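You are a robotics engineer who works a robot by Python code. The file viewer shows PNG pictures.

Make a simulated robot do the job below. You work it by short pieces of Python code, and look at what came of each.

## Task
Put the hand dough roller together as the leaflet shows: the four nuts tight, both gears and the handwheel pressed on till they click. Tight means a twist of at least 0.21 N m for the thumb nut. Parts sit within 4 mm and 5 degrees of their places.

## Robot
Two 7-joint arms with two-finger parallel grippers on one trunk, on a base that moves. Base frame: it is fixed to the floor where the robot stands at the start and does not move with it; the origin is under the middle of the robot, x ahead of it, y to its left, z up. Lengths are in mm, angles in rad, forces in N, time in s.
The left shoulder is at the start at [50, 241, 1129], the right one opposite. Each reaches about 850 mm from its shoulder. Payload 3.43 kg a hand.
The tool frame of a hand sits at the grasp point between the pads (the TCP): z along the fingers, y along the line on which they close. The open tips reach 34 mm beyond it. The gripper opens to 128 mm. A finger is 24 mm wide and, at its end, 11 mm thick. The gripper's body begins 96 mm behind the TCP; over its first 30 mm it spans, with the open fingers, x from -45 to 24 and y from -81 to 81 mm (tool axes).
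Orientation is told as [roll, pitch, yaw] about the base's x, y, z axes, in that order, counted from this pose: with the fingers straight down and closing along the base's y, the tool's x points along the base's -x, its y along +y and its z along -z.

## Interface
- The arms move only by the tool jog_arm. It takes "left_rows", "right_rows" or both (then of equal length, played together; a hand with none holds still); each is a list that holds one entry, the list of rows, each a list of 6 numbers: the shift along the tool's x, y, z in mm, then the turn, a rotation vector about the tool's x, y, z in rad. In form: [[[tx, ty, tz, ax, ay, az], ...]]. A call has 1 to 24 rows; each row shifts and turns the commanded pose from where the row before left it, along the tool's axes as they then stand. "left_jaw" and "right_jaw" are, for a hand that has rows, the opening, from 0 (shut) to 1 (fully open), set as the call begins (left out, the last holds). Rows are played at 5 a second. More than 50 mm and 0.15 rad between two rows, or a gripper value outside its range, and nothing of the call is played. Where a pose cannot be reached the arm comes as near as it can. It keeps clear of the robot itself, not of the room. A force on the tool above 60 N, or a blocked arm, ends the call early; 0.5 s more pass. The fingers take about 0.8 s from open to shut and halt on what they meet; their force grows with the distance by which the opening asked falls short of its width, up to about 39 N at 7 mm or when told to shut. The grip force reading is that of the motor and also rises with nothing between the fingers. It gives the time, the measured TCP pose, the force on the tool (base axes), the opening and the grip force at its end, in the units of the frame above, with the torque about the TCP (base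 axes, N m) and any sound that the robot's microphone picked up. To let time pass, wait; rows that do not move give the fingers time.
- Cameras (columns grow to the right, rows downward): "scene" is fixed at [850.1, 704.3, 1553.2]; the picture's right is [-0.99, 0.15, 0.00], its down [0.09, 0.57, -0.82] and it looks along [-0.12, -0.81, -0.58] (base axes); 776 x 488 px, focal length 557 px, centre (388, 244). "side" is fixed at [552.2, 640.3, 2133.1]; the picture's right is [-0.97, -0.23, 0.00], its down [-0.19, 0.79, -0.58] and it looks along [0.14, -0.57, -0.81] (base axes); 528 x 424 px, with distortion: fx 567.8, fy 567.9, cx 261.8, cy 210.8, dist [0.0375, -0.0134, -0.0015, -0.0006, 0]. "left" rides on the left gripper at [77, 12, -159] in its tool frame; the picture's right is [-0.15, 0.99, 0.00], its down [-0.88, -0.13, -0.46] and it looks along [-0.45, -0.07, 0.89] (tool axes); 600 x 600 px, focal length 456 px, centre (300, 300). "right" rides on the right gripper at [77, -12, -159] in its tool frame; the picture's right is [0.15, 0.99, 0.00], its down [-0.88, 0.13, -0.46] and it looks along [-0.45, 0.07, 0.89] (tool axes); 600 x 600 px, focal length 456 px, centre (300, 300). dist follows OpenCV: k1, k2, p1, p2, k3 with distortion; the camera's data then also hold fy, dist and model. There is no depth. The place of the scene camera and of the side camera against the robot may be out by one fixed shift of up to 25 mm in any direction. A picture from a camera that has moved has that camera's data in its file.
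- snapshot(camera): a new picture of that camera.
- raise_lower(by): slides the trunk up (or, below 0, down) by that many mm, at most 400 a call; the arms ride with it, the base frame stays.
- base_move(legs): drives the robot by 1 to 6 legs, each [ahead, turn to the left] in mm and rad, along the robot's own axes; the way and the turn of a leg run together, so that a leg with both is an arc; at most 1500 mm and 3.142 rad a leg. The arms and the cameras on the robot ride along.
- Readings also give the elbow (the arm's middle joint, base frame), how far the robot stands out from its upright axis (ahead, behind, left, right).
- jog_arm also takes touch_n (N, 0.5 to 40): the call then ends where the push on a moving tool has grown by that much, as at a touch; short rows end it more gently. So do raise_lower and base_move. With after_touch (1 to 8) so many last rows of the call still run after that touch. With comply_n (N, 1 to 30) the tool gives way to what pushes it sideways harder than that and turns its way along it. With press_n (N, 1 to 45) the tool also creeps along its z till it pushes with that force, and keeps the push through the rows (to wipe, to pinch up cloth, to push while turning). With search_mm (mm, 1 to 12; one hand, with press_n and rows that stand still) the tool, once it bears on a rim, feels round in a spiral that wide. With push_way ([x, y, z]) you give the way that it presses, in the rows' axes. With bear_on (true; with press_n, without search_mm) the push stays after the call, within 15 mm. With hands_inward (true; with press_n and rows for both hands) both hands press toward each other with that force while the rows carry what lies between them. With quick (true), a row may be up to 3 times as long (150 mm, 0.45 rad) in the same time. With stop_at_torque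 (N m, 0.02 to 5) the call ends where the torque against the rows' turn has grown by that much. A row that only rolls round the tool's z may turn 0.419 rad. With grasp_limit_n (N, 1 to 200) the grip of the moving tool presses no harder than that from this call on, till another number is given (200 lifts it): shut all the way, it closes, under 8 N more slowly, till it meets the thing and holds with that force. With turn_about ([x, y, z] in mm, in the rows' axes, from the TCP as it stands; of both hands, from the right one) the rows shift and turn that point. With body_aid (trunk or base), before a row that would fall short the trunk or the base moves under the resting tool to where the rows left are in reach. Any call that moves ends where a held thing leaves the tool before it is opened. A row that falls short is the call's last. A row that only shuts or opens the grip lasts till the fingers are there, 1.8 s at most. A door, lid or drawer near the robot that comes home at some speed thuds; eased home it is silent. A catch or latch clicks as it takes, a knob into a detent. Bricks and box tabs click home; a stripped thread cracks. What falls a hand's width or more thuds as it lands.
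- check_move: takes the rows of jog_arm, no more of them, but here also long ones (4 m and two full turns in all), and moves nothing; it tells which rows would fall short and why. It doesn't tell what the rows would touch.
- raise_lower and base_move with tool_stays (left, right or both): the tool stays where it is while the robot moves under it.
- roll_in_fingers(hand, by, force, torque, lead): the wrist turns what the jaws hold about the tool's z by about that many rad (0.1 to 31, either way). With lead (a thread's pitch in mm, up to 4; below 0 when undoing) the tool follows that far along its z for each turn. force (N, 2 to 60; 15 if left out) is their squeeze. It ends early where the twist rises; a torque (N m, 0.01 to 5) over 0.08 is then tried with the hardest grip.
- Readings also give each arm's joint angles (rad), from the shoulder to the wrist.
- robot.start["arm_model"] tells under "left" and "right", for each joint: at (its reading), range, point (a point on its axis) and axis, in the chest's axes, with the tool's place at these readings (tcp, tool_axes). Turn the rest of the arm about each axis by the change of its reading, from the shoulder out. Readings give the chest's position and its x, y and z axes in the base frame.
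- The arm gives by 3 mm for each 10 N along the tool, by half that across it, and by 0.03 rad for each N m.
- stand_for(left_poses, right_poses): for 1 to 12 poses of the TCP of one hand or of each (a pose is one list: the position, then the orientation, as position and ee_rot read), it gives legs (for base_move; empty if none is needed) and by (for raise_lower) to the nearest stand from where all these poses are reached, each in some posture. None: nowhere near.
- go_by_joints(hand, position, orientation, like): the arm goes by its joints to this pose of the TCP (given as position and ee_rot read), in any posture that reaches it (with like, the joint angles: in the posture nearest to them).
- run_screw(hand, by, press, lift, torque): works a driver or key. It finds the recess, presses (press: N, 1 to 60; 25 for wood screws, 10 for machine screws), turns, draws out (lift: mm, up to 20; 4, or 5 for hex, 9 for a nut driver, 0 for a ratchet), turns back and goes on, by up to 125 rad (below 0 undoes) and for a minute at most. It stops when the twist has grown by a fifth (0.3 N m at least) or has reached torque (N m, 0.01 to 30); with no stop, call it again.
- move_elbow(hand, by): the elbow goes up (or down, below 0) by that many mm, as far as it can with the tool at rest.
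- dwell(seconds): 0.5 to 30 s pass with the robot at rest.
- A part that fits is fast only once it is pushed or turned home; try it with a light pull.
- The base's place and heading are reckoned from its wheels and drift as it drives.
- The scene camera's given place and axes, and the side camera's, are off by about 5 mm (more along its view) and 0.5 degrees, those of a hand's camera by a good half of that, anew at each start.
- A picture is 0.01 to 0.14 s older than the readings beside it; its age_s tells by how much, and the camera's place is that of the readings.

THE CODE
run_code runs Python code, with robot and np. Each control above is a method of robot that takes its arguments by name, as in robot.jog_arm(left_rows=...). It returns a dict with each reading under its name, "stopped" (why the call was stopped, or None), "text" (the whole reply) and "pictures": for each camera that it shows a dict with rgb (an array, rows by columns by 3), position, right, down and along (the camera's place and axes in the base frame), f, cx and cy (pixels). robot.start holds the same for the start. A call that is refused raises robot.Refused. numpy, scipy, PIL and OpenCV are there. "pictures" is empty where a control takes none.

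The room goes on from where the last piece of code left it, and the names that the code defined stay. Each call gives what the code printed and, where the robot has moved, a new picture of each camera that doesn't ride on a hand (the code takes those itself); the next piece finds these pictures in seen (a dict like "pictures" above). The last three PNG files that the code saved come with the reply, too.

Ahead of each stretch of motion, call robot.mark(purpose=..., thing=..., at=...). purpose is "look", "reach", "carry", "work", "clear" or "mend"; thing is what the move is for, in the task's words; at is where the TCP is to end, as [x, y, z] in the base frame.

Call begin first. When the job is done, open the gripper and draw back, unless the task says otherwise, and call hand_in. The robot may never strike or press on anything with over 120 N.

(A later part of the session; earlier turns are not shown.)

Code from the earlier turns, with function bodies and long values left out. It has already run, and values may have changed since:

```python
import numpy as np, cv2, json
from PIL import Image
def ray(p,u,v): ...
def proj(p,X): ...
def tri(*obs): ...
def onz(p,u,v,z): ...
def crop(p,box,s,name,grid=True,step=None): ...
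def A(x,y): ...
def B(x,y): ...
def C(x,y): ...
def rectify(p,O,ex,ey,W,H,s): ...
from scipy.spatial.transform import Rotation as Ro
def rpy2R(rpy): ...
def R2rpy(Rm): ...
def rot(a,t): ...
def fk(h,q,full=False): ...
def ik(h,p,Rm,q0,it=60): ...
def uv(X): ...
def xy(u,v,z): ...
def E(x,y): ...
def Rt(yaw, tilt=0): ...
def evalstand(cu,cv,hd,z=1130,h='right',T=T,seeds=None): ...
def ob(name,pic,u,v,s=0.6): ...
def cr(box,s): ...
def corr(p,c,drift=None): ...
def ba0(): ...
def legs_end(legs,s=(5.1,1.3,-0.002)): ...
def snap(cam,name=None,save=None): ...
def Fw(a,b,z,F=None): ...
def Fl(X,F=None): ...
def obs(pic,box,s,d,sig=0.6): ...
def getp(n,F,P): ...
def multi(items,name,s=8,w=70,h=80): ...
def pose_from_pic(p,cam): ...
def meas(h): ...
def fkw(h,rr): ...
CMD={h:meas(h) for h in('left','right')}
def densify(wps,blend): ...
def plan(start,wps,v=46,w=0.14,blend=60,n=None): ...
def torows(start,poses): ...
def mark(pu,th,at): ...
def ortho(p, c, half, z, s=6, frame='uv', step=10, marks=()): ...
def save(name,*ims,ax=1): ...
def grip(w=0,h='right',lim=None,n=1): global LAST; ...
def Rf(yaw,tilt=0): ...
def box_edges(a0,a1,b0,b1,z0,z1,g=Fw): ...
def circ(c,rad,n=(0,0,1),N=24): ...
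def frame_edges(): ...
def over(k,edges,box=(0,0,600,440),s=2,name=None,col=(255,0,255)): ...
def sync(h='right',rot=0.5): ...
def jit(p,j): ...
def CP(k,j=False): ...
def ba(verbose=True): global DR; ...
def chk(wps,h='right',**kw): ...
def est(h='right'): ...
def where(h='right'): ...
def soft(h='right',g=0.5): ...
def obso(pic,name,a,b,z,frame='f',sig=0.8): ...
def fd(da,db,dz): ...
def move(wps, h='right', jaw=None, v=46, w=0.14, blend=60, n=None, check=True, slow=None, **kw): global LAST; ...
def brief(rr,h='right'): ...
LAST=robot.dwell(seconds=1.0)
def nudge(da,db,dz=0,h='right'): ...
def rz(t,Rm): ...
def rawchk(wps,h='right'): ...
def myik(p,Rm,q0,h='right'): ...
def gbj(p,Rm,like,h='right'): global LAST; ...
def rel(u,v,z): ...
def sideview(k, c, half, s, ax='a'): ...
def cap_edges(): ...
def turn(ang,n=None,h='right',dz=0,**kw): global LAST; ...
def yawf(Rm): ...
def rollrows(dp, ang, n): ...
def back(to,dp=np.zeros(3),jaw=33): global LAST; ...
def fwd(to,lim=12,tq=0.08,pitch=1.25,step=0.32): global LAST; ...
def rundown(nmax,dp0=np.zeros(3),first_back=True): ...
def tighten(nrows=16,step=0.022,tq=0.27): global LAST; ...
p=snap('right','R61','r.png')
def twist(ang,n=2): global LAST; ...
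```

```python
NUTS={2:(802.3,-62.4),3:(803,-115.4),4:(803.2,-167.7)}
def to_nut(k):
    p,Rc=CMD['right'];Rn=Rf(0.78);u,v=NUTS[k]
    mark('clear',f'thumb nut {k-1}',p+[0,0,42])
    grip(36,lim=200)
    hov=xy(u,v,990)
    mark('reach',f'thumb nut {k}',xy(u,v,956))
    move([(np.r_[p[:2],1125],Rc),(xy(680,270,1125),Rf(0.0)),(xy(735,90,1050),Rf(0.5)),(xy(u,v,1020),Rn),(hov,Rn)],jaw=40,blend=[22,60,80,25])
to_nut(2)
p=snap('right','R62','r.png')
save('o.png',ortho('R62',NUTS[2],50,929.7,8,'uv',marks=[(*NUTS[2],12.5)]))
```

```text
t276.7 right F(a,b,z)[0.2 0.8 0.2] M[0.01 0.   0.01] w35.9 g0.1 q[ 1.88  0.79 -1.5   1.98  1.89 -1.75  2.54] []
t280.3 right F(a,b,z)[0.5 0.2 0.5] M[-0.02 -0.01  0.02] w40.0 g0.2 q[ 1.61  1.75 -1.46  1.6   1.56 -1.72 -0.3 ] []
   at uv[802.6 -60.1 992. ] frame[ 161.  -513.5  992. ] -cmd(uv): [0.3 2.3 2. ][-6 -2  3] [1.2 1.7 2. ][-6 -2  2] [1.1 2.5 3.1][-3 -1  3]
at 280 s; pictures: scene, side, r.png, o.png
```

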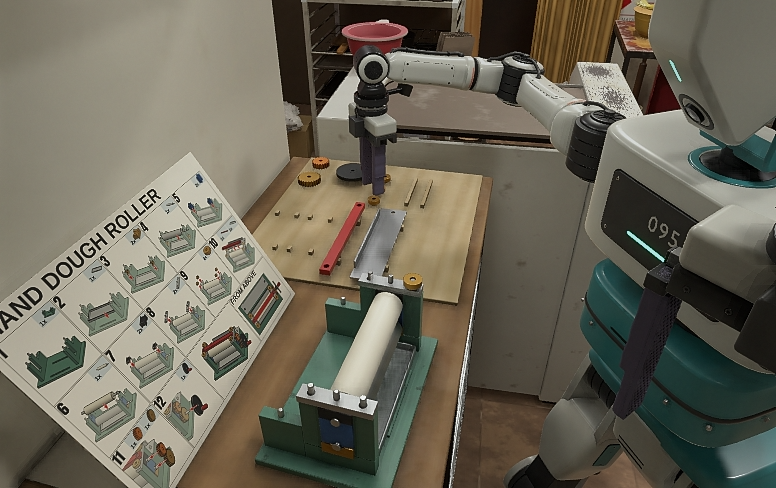

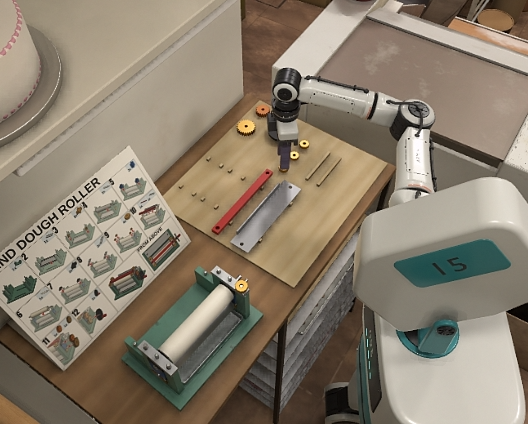

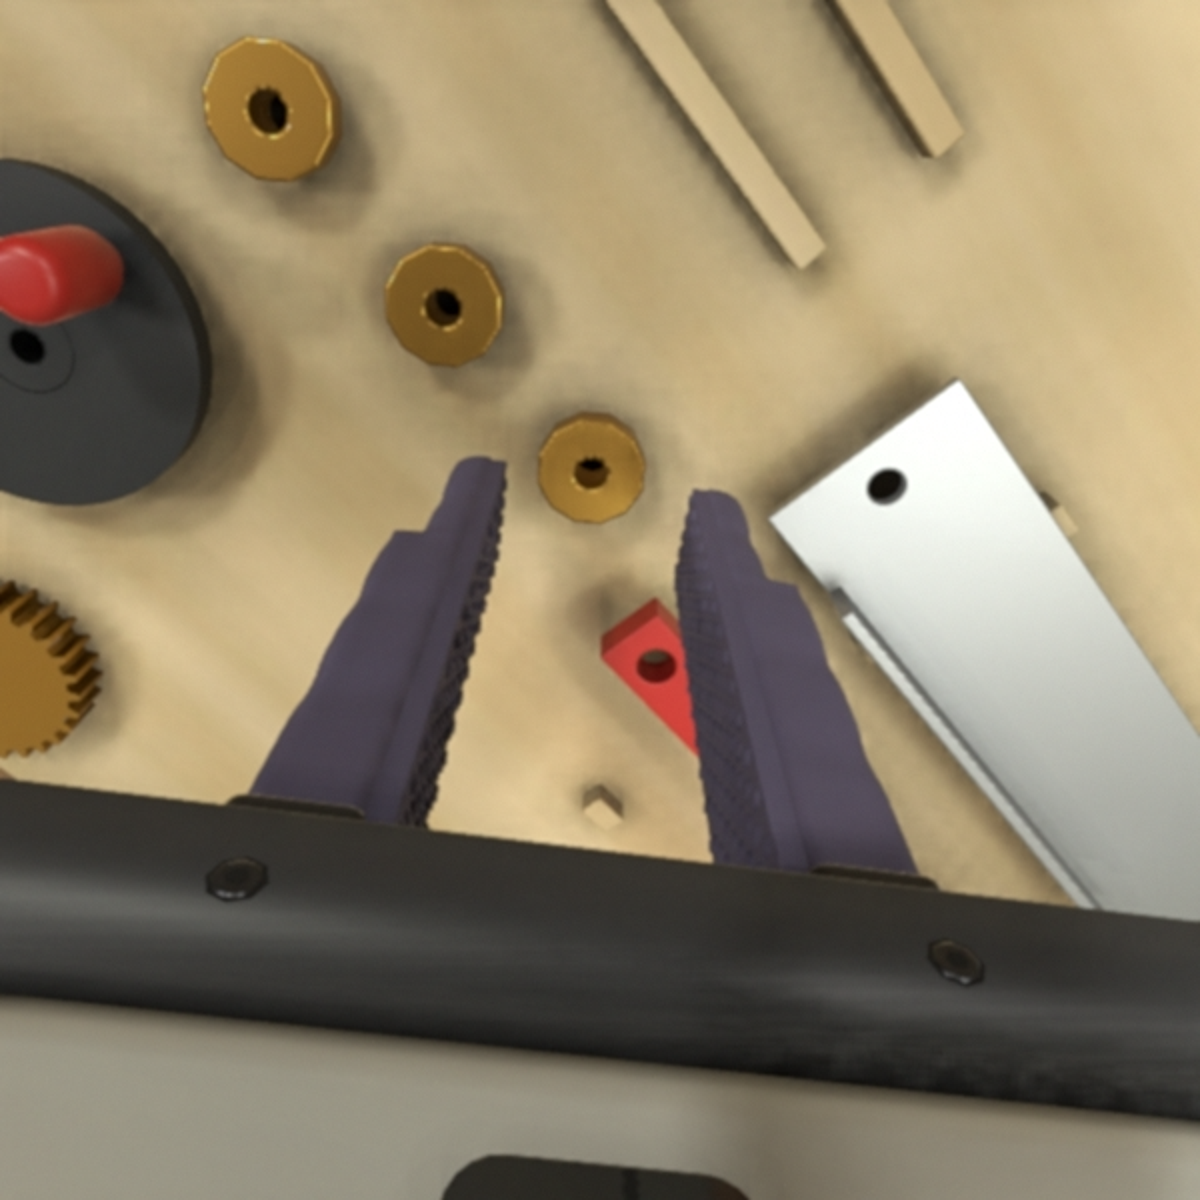

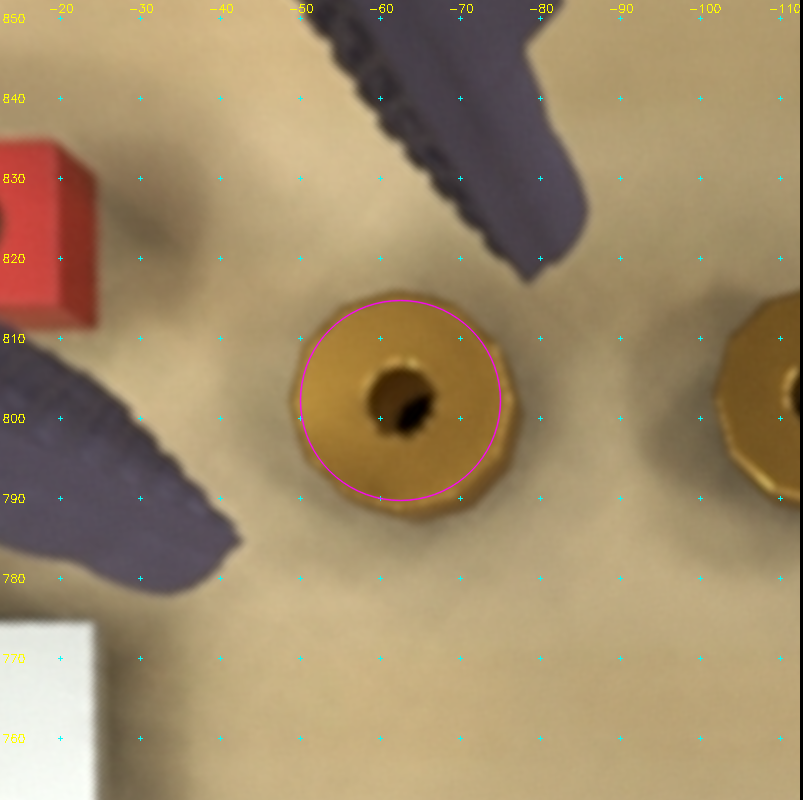

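```python
def nut_pick_carry(k,u,v,a,b,zg=954.8):
    pg=rel(u,v,zg);Rn=CMD['right'][1]
    move([(pg,Rn)],v=16,check=False)
    grip(0,lim=200)
    snap('right',f'G{k}')
    hov=Fw(a,b,1102)
    mark('carry',f'thumb nut {k}',Fw(a,b,1088))
    move([(pg+[0,0,50],Rn),(xy(715,90,1030),Rn),(xy(680,270,1128),Rn),(Fw(a,b,1128),Rn),(hov,Rn)],blend=[28,80,60,12],slow=(12,6))
nut_pick_carry(2,802.3,-62.6,32,-110)
p=snap('right','R63','r.png')
```

```text
t281.6 right F(a,b,z)[0.  0.2 0.1] M[-0.04  0.01  0.03] w40.0 g0.1 q[ 1.66  1.77 -1.61  1.6   1.55 -1.61 -0.31] []
   at uv[802.9 -63.6 956.2] frame[ 161.4 -516.9  956.2] -cmd(uv): [0.9 1.3 1.4][-7 -2  2] [ 1.  -0.6  1.8][-6 -2  2] [ 1.1 -0.3  1.5][-5 -3  1]
t282.8 right F(a,b,z)[-0.1 -0.4 -0.5] M[-0.04  0.04  0.02] w26.5 g39.1 q[ 1.66  1.77 -1.61  1.6   1.55 -1.61 -0.31] []
t286.2 right F(a,b,z)[-0.7  0.8 -0.3] M[ 0.01  0.   -0.02] w26.5 g38.8 q[ 1.94  0.8  -1.57  1.77  1.88 -1.78  0.86] []
   at uv[ 691.9  349.  1101.6] frame[  30.7 -110.1 1101.6] -cmd(uv): [-1.3 -0.1 -0.4][-6 -1  1] [-2.1  0.8  0.1][-6 -2  2] [-1.5  0.7  1.1][-4 -2  2]
at 286 s; pictures: scene, side, r.png
```

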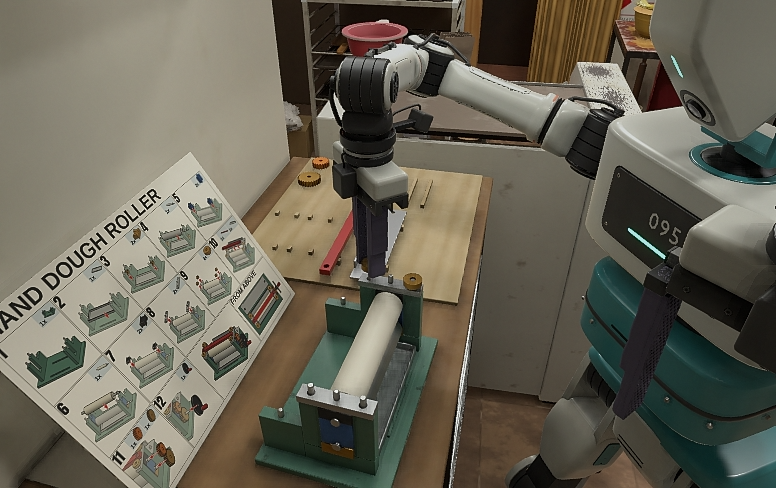

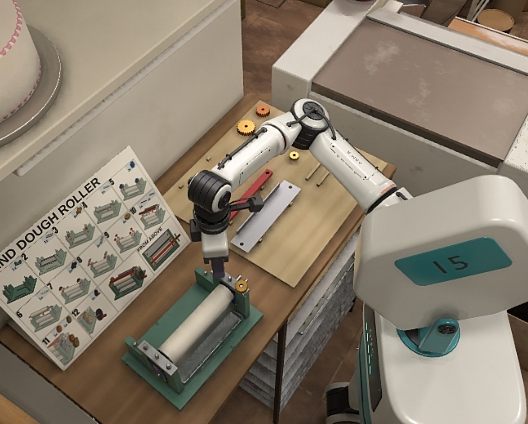

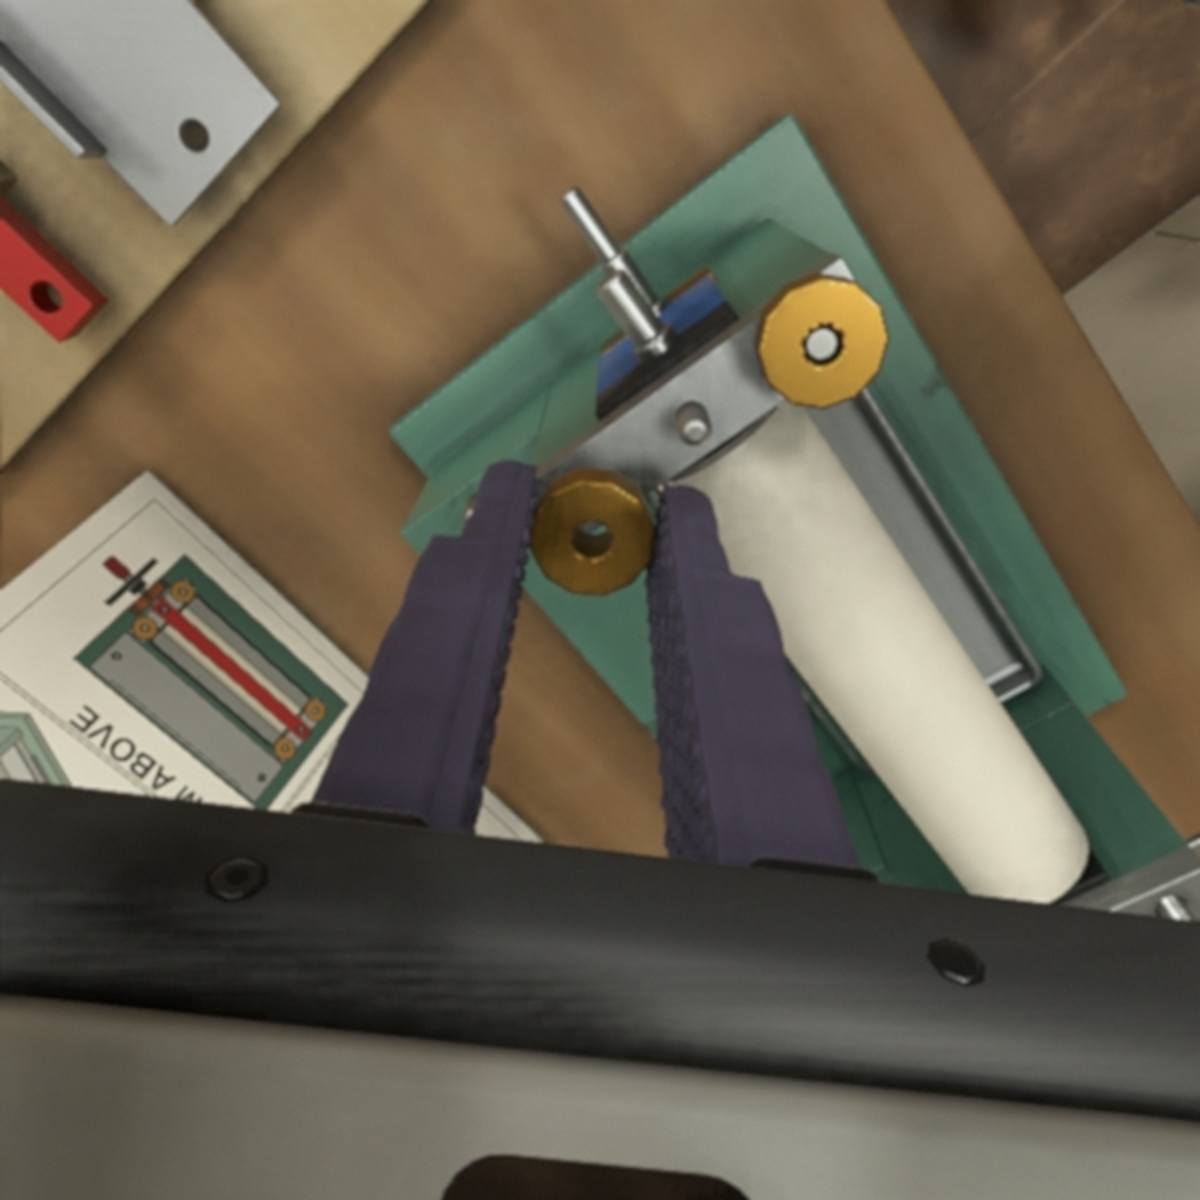

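```python
pm=meas('right')[0]
zt=pm[2]-26.3
A=ortho('R63',(0,-110),(52,26),1056,9,'f',marks=[(0,-110,3.5),(-32,-110,3.5),(32,-110,4)])
B=ortho('R63',(0,-110),(52,26),zt,9,'f',marks=[(*Fl(pm)[:2],4.2),(*Fl(pm)[:2],13)])
save('o.png',A,B,ax=1);print(Fl(pm))
```

```text
[  30.67593904 -110.14070652 1101.63460764]
at 286 s; pictures: o.png
```

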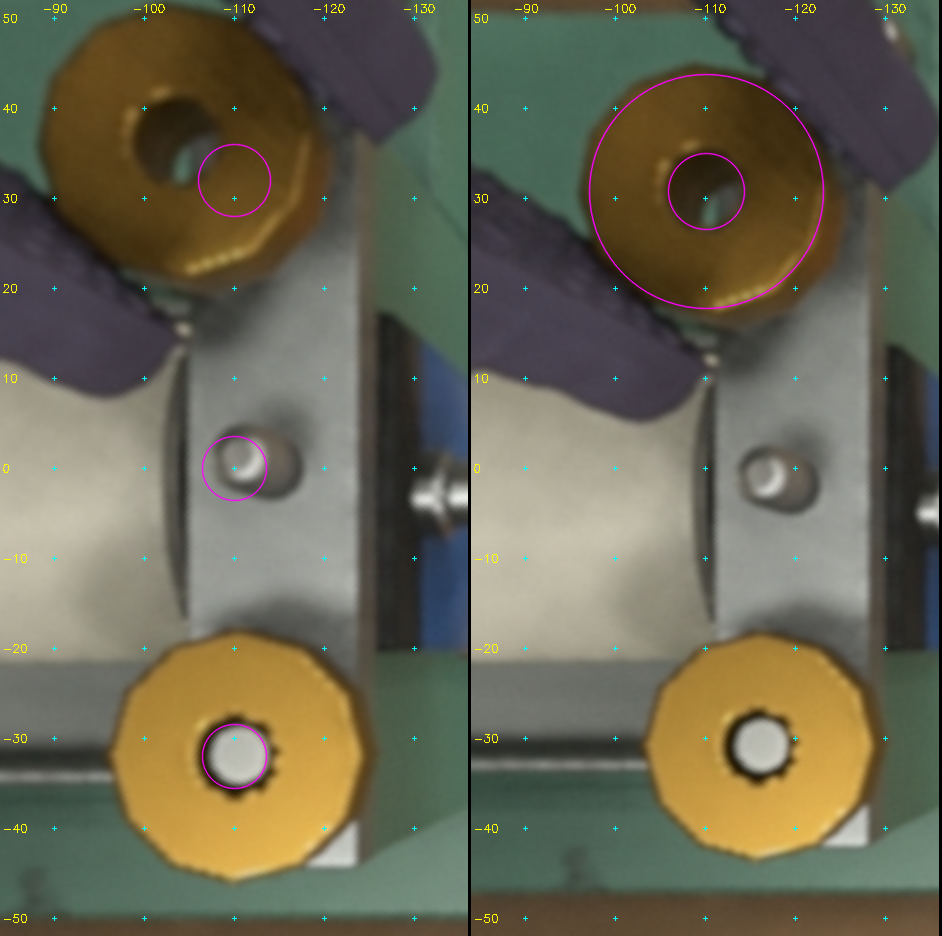

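```python
def nut_lower(k,da,db):
    p1,Rn=nudge(da,db,-3);p2=p1.copy();p2[2]=1085.5
    move([(p1,Rn),(p2,Rn)],v=3.5,blend=1,check=False,touch_n=4)
nut_lower(2,1.7,-0.8)
p=snap('right','R64','r.png')
```

```text
t287.7 right F(a,b,z)[ 0.5 -0.8  0.5] M[-0.02 -0.01  0.01] w26.5 g39.1 q[ 1.93  0.81 -1.57  1.78  1.86 -1.78  0.85] ["stopped in row 5 (right hand): the force on the tool changed by as much as was asked; the commanded pose now lies on the row's line, as far along as the tool go"]
   at uv[ 694.3  347.4 1095.7] frame[  33.2 -111.6 1095.7] -cmd(uv): [-0.6 -0.8 -0. ][-5 -2  2] [-1.  -0.2  0.5][-6 -2  2] [-0.5 -1.   1.8][-6 -2  1]
at 288 s; pictures: scene, side, r.png
```

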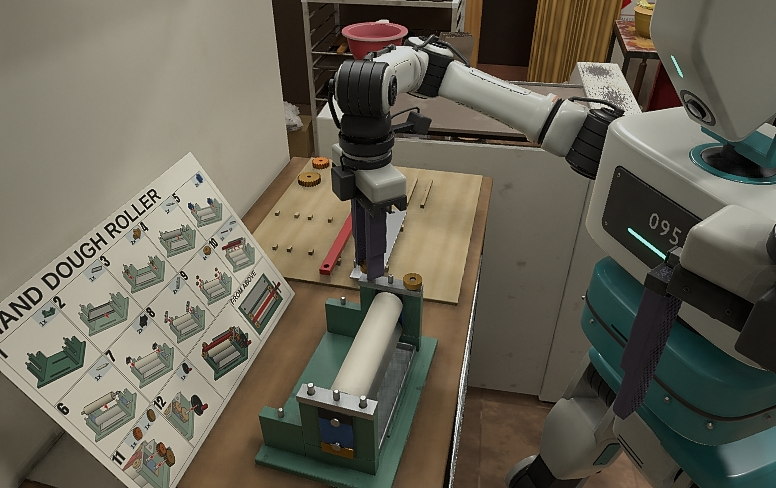

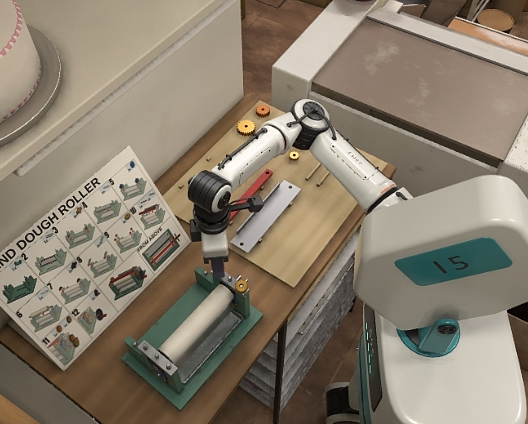

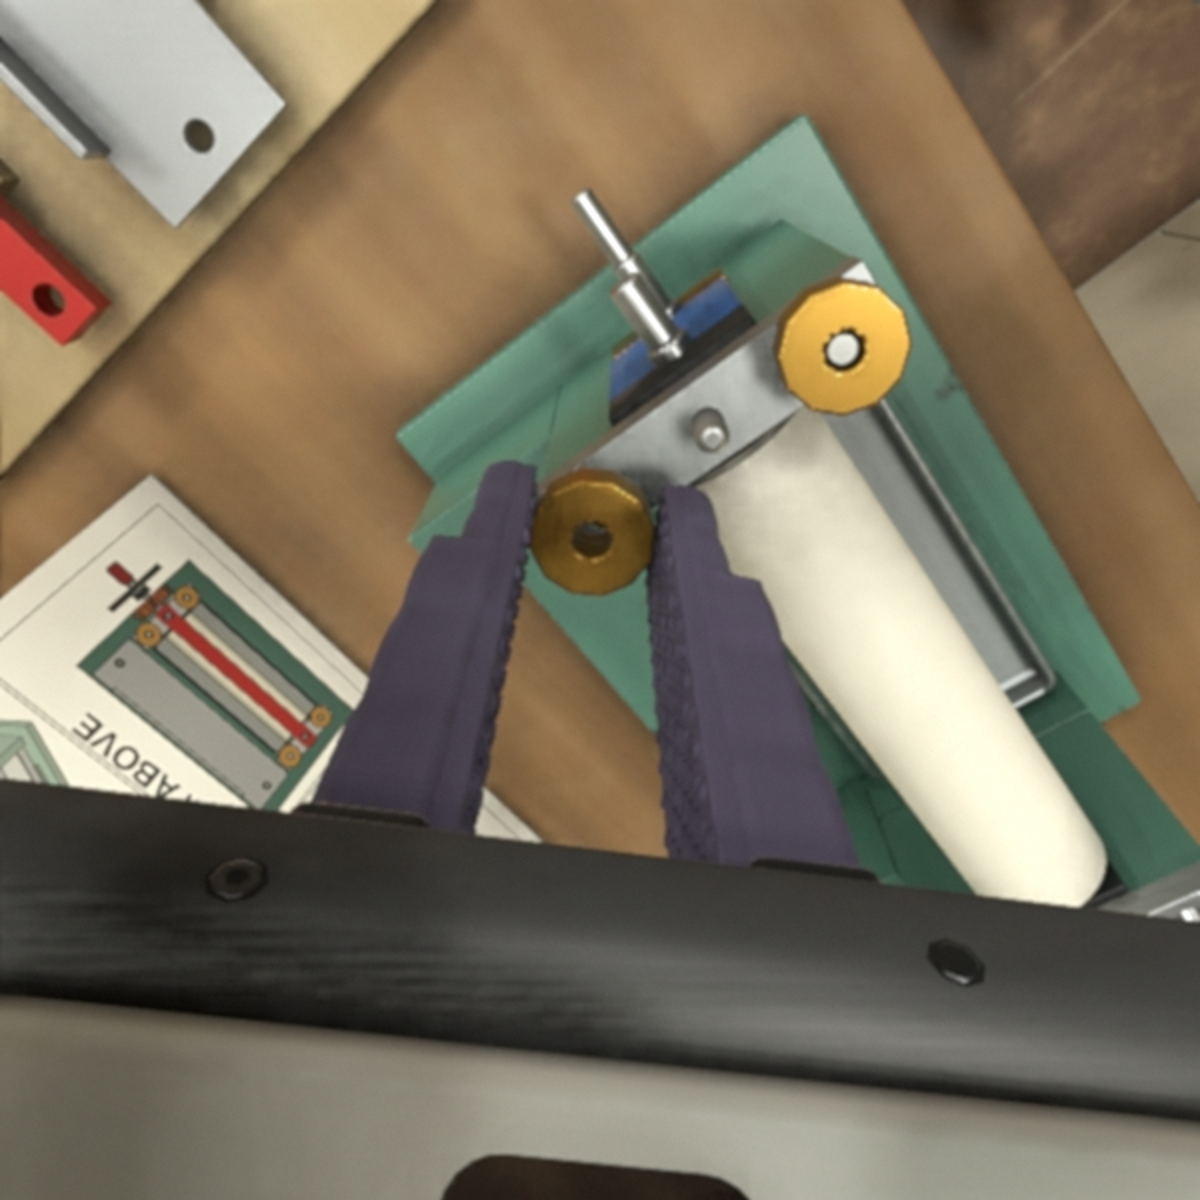

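```python
def nutview(name,b=-110):
    pm=meas('right')[0]
    A=ortho(name,(0,b),(52,26),1056,9,'f',marks=[(0,b,3.5),(-32,b,3.5),(32,b,4)])
    B=ortho(name,(0,b),(52,26),pm[2]-26.3,9,'f',marks=[(*Fl(pm)[:2],4.2),(*Fl(pm)[:2],13)])
    save('o.png',A,B,ax=1);print(Fl(pm))
nutview('R64')
```

```text
[  33.18465991 -111.64079912 1095.70305983]
at 288 s; pictures: o.png
```

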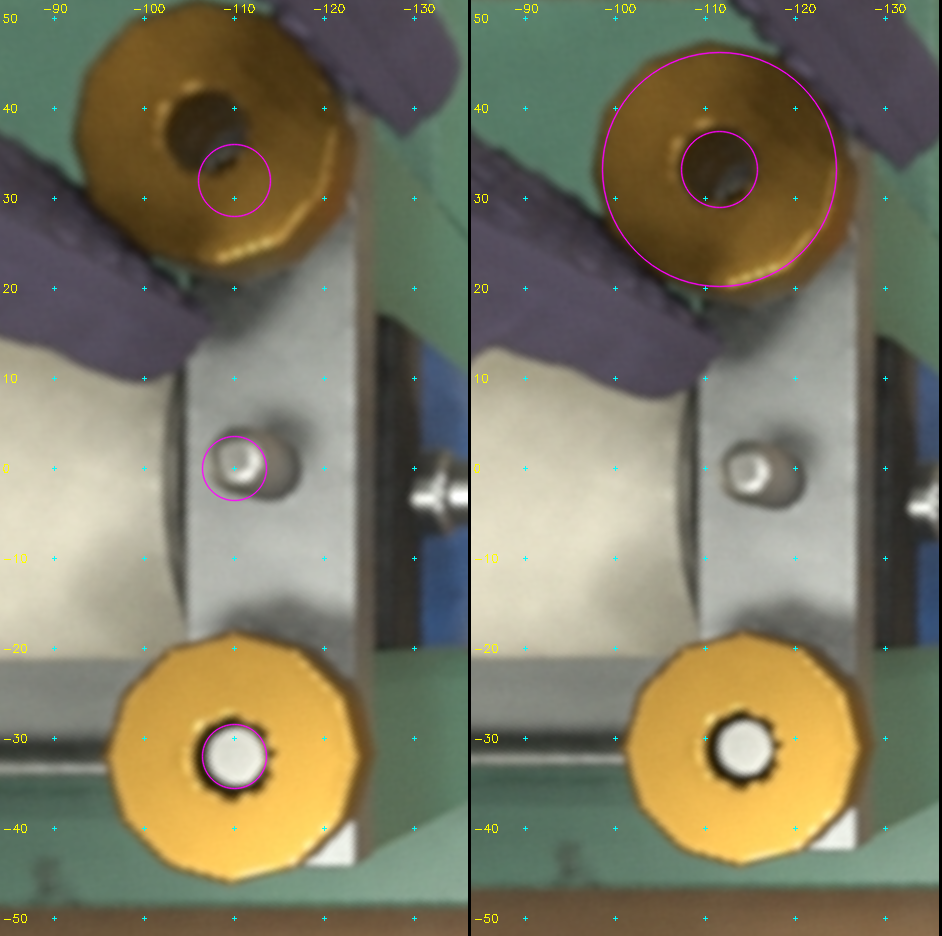

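```python
def nut_start(k,da=0,db=0):
    global LAST
    mark('work',f'thumb nut {k}: screw on',CMD['right'][0]-[0,0,12])
    ang=yawf(CMD['right'][1])+0.785
    p,Rm=CMD['right'];n=8
    poses=[(p+fd(da,db,0)*min(1,(i+1)/2),Rm@Ro.from_rotvec([0,0,ang*max(0,i)/(n-1)]).as_matrix()) for i in range(n)]
    LAST=robot.jog_arm(right_rows=[torows(CMD['right'],poses)],press_n=6);brief(LAST)
    CMD['right']=poses[-1];pm,Rmm=where('right');print('yaw',yawf(Rmm),'z',LAST['right_position'][2])
nut_start(2,-1.0,0.7)
p=snap('right','R65','r.png')
```

```text
t289.9 right F(a,b,z)[-1.6 -1.7  5.6] M[-0.09  0.03  0.03] w26.5 g39.3 q[ 1.96  0.8  -1.64  1.78  1.88 -1.73  2.42] []
   at uv[ 692.   348.6 1089.7] frame[  30.8 -110.6 1089.7] -cmd(uv): [-1.9 -0.4 -6. ][-10   3  -2] [-3.1 -0.2 -5.5][-10   1  -1] [-1.  -1.1 -6.8][-10   1  -3]
yaw -0.7870738439979641 z 1090.2
at 290 s; pictures: scene, side, r.png
```

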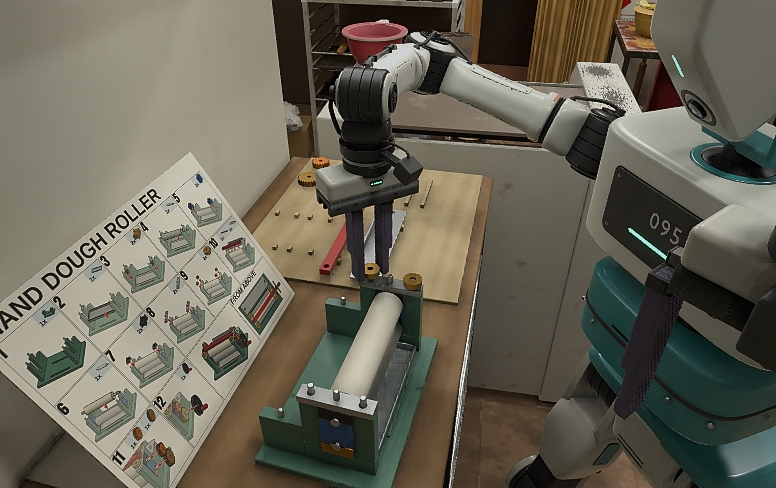

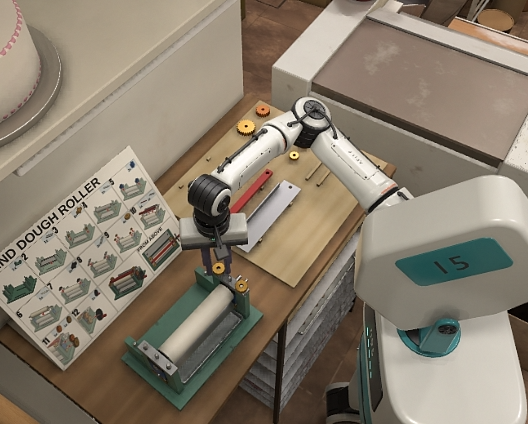

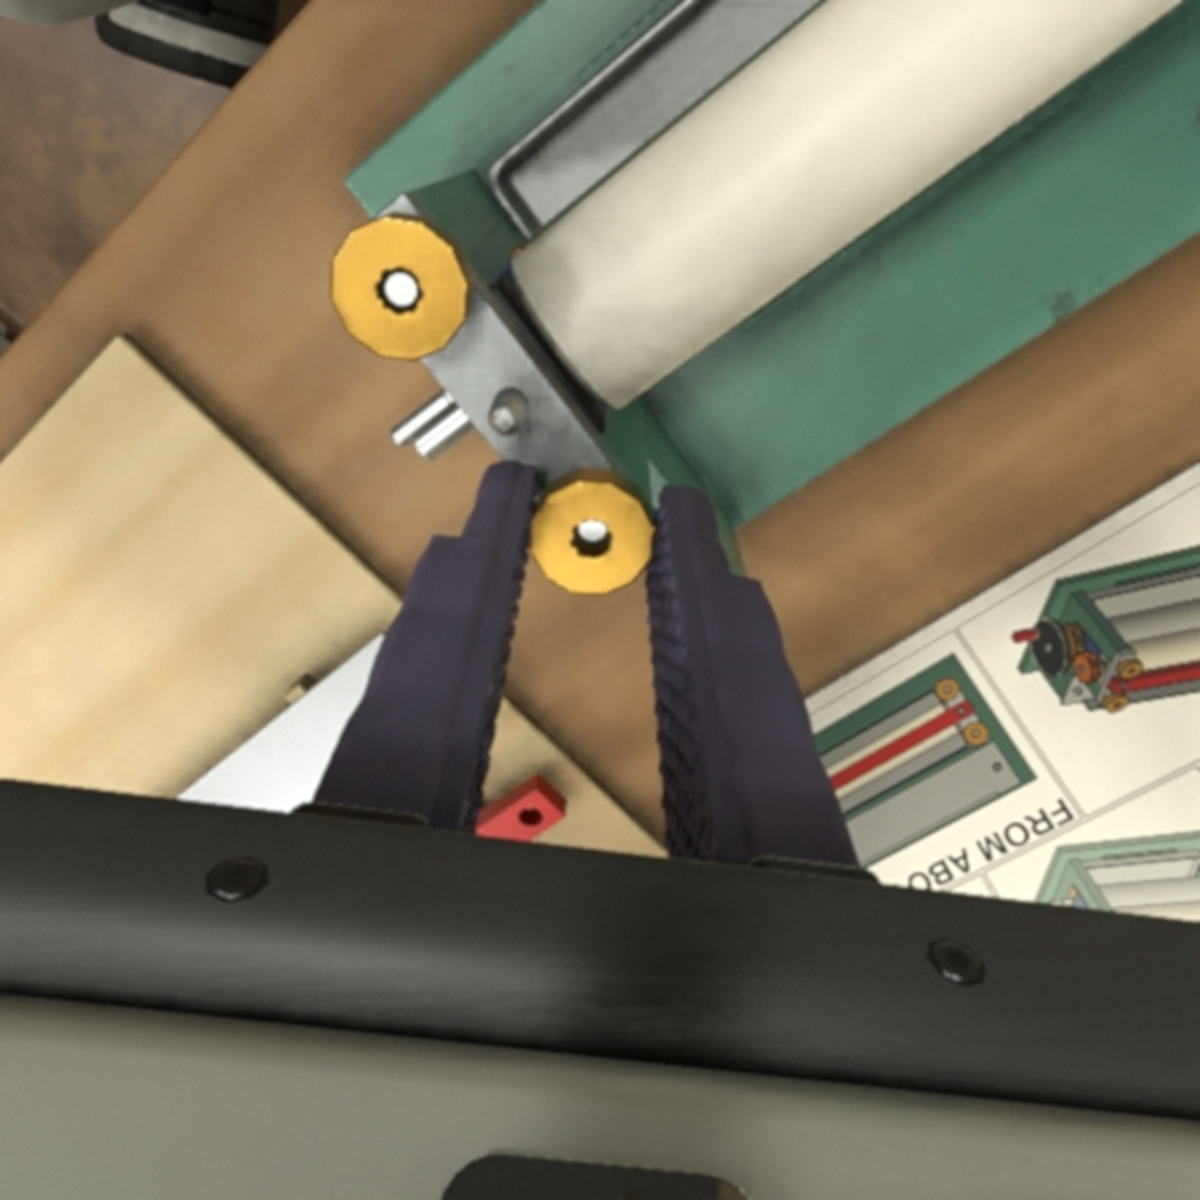

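```python
CMD['right']=(np.r_[CMD['right'][0][:2],1088.2],CMD['right'][1])
seated=rundown(19,fd(-0.2,-0.2,0))
print(seated)
p=snap('right','R66','r.png')
```

```text
t294.9 yaw-0.79 at[  32.  -110.7 1085.5] F[-0.2  0.4  3.6] Mz0.04 w27.2 g10.1  []
t299.6 yaw-0.78 at[  31.8 -109.2 1085.7] F[-0.8  0.8  0.4] Mz-0.04 w27.1 g9.6  []
t304.8 yaw-0.78 at[  33.  -110.2 1085.7] F[0.6 0.5 0.8] Mz0.02 w25.6 g10.0  []
t308.9 yaw-0.78 at[  32.6 -110.4 1084.1] F[-1.1 -0.6 -0.2] Mz0.03 w25.7 g11.4  []
t313.4 yaw-0.77 at[  31.8 -110.3 1084.7] F[-0.1 -0.4  0. ] Mz-0.02 w25.5 g10.9  []
t318.2 yaw-0.78 at[  31.1 -109.7 1084.7] F[-2.4  1.8  0. ] Mz0.04 w25.3 g11.2  []
t322.4 yaw-0.78 at[  30.2 -109.4 1082.9] F[-1.7  1.4  2.5] Mz0.05 w25.4 g11.4  []
t327.2 yaw-0.78 at[  31.5 -111.  1083.9] F[-0.2  0.1  0.1] Mz-0.05 w25.3 g10.9  []
t332.2 yaw-0.78 at[  31.2 -110.5 1081.3] F[-0.7  0.6 -0.5] Mz0.05 w25.5 g10.4  []
t336.7 yaw-0.78 at[  31.6 -110.1 1080.8] F[-0.1 -2.7 -0.8] Mz-0.02 w25.5 g11.5  []
t341.1 yaw-0.78 at[  31.3 -109.2 1080.4] F[ 1.2 -0.7  2.5] Mz0.02 w25.7 g11.3  []
t345.5 yaw-0.78 at[  32.3 -110.2 1079.7] F[ 0.3  0.8 -1.2] Mz0.04 w25.3 g11.0  []
t349.6 yaw-0.78 at[  31.  -109.5 1081.1] F[2.2 3.  3.5] Mz0.01 w25.6 g11.2  []
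t354.3 yaw0.29 at[  31.2 -110.6 1079.6] F[-0.1 -0.3  1.2] Mz-0.01 w25.7 g10.0 stopped in row 4 (right hand): the torque grew by the amount asked; the commanded pose is  []
True
at 354 s; pictures: scene, side, r.png
```

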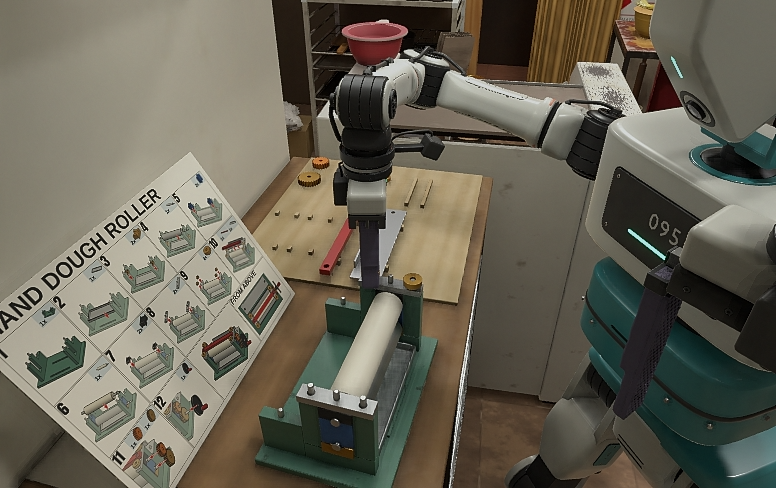

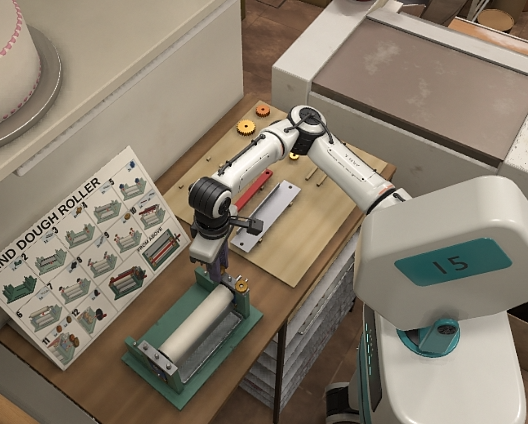

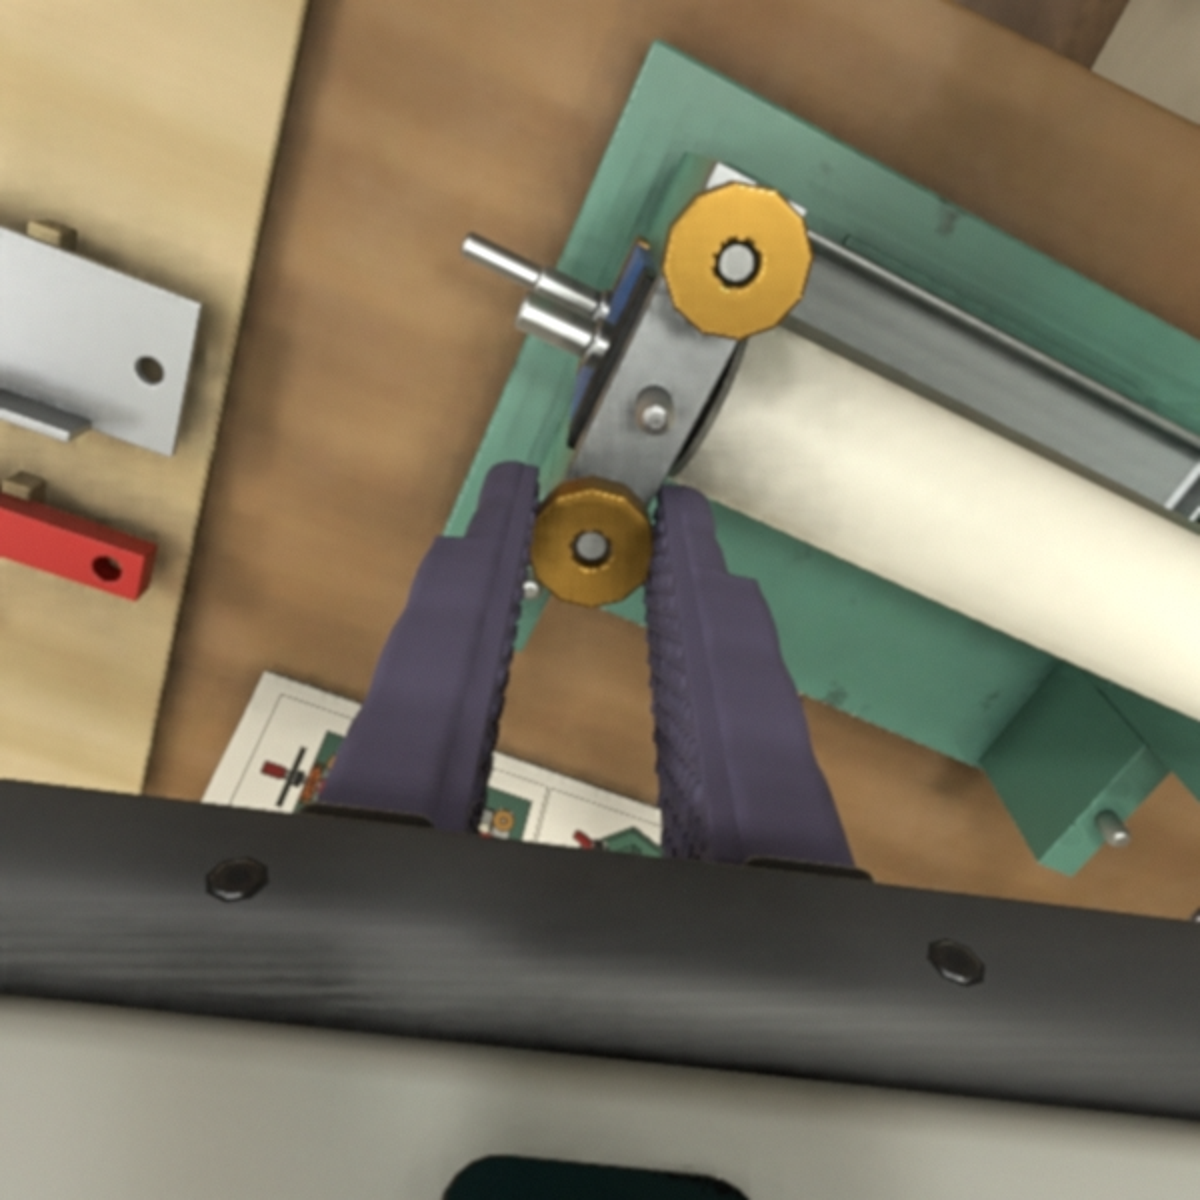

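```python
def twist(ang,n=2,full=False):
    global LAST
    kw=dict(right_jaw=0,grasp_limit_n=200) if full else {}
    LAST=robot.jog_arm(right_rows=[[[0]*6]*(2 if full else 0)+[[0,0,0,0,0,ang/n]]*n+[[0]*6]*2],**kw)
    CMD['right']=(CMD['right'][0],rz(-ang,CMD['right'][1]));brief(LAST)
    print('yaw',round(yawf(meas('right')[1]),3),'Mz',LAST['right_moment'][2]);return LAST['right_moment'][2]
mark('work','thumb nut 2: tighten',CMD['right'][0])
M=twist(0.12,full=True)
```

```text
t355.6 right F(a,b,z)[-0.5 -0.7  0. ] M[ 0.01  0.05 -0.01] w25.2 g37.1 q[ 1.84  0.82 -1.51  1.8   1.82 -1.78  1.48] []
yaw 0.172 Mz -0.01
at 356 s; pictures: scene, side
```

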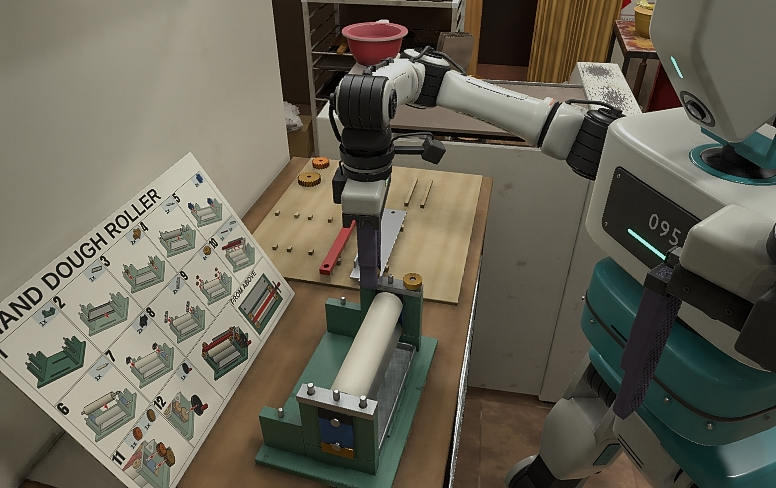

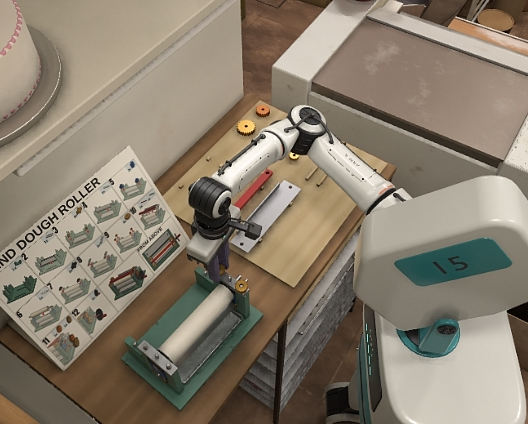

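```python
CMD['right']=(np.r_[CMD['right'][0][:2],1080.0],CMD['right'][1])
mark('work','thumb nut 2: screw on',CMD['right'][0]+[0,0,2])
seated=rundown(6,fd(0,0,3.2))
print(seated)
p=snap('right','R67','r.png')
```

```text
t359.4 yaw-0.79 at[  30.8 -109.2 1084.4] F[-0.2  2.9  3.3] Mz0.06 w26.8 g10.0  []
t363.5 yaw-0.79 at[  32.4 -109.6 1081.4] F[-0.8 -0.5  1.3] Mz0.02 w26.6 g9.7  []
t367.2 yaw0.39 at[  33.4 -109.5 1081.1] F[0.6 0.3 0.3] Mz0.05 w26.3 g9.4 stopped in row 4 (right hand): the torque grew by the amount asked; the commanded pose is  []
True
at 367 s; pictures: scene, side, r.png
```

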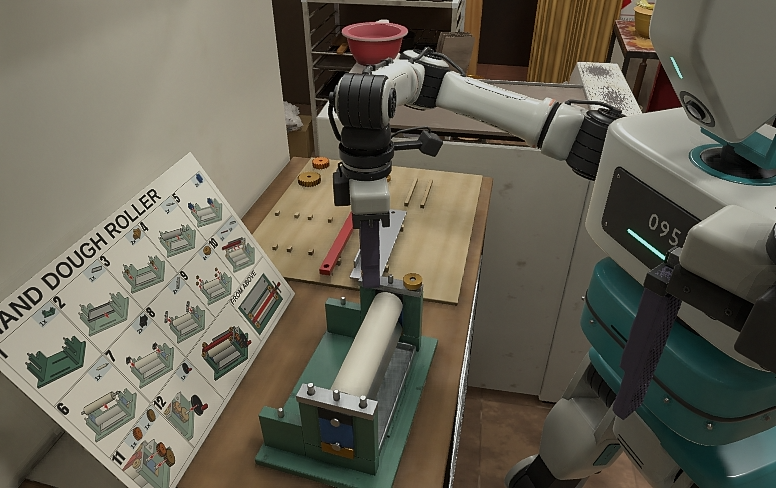

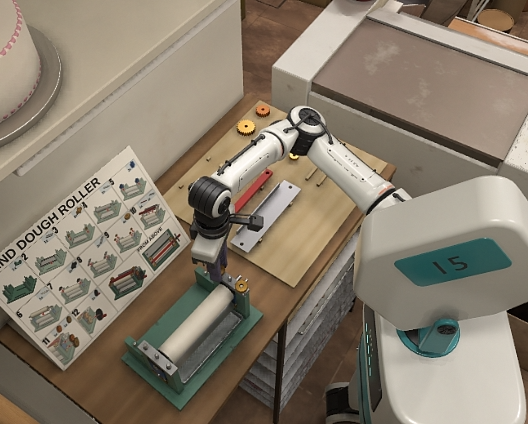

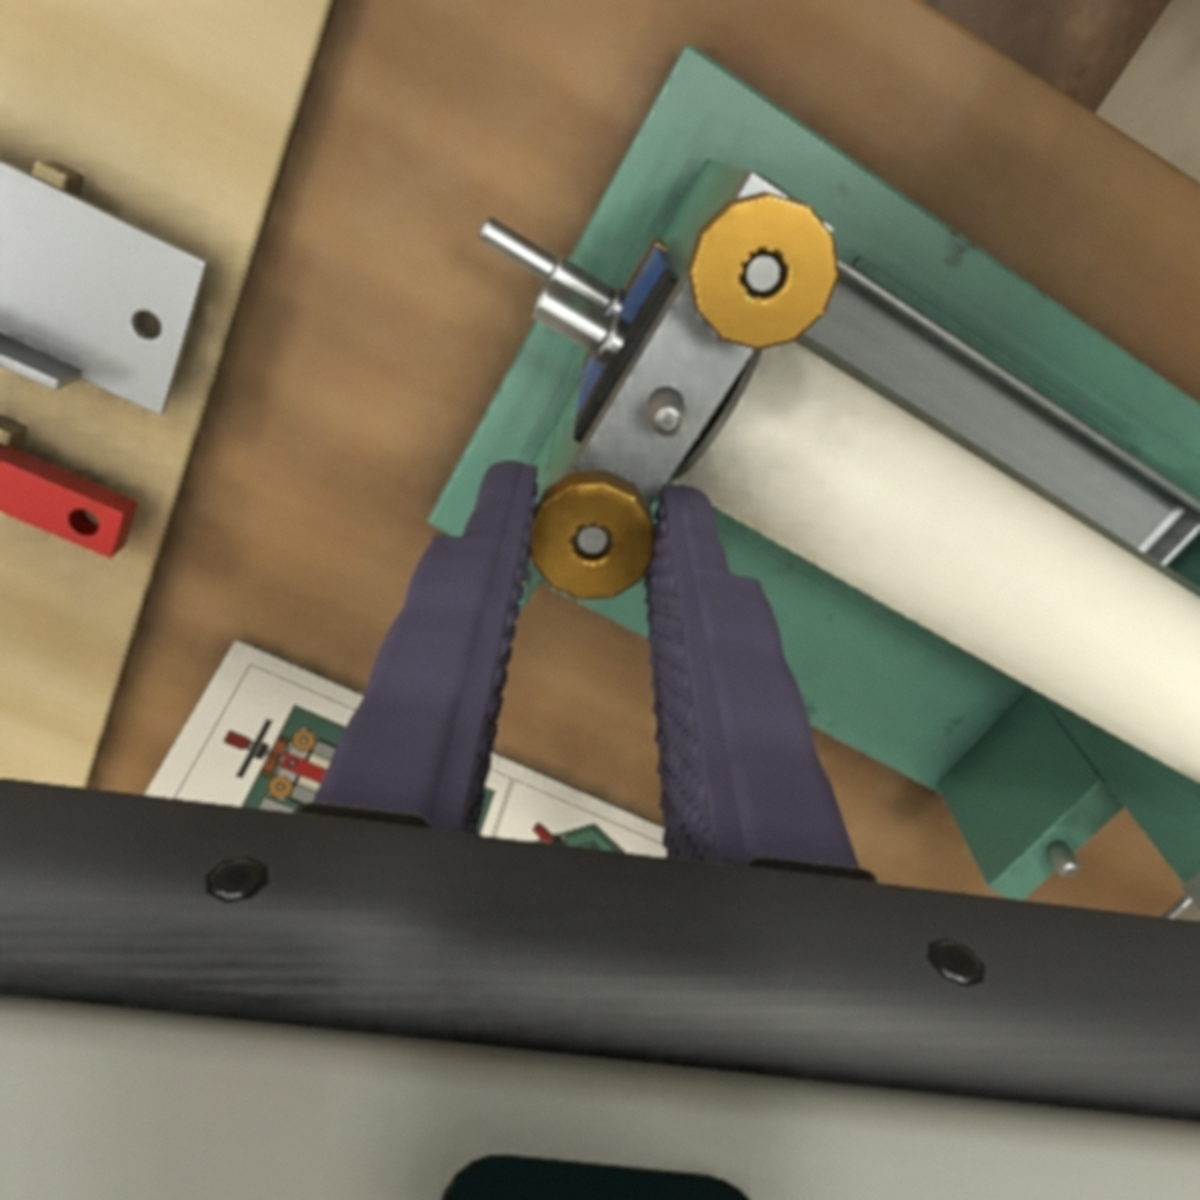

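```python
def finish(k):
    mark('work',f'thumb nut {k}: tighten',CMD['right'][0])
    M=twist(0.12,full=True)
    if M<0.05: return False
    for i in range(4):
        if M>=0.27: return True
        if yawf(CMD['right'][1])<-0.85: return None
        M=twist(min(0.14,0.31-M))
    return M>=0.27
print(finish(2))
```

```text
t368.6 right F(a,b,z)[ 0.5 -1.6  2.2] M[-0.03 -0.06  0.33] w25.4 g36.7 q[ 1.84  0.81 -1.49  1.79  1.82 -1.79  1.38] []
yaw 0.273 Mz 0.33
True
at 369 s; pictures: scene, side
```

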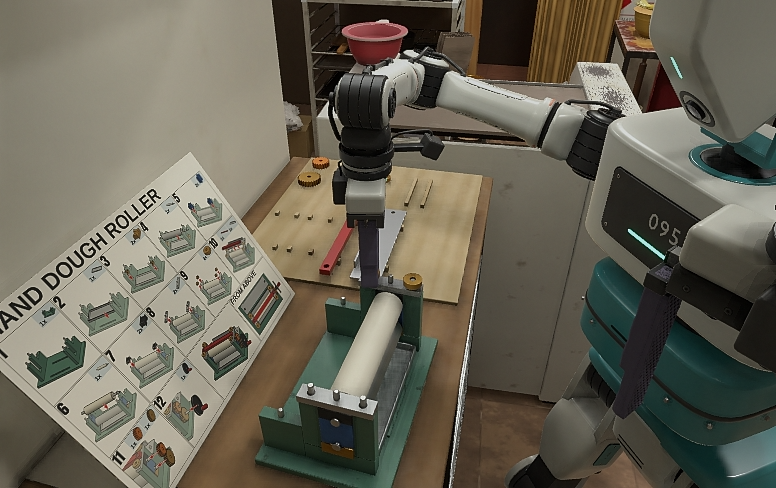

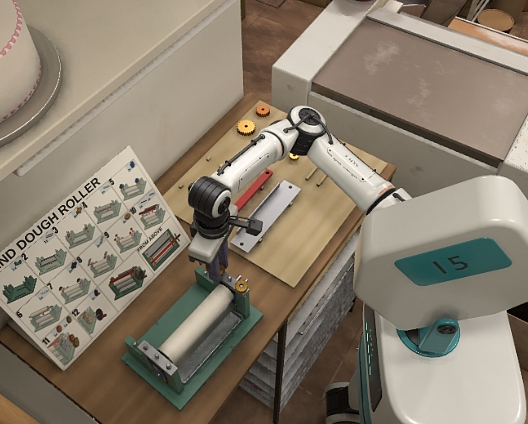

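```python
CMD['right']=(np.r_[CMD['right'][0][:2],1081.8],CMD['right'][1])
to_nut(3)
p=snap('right','R68','r.png')
save('o.png',ortho('R68',NUTS[3],40,929.7,8,'uv',marks=[(*NUTS[3],13),(*NUTS[3],4.2)]))
```

```text
t369.3 right F(a,b,z)[ 0.7 -0.3  0.5] M[ 0.    0.   -0.03] w35.4 g0.1 q[ 1.84  0.81 -1.5   1.79  1.82 -1.79  1.39] []
t372.8 right F(a,b,z)[ 0.9  0.1 -0.6] M[-0.02  0.04 -0.02] w39.5 g0.1 q[ 1.74  1.8  -1.55  1.48  1.51 -1.75 -0.46] []
   at uv[ 802.1 -113.3  990.4] frame[ 163.  -566.6  990.4] -cmd(uv): [-0.9  2.1  0.4][-7  0 -4] [-0.8  1.4  2.3][-5  3 -4] [-0.9  1.8  1.1][-6  2 -3]
at 373 s; pictures: scene, side, r.png, o.png
```

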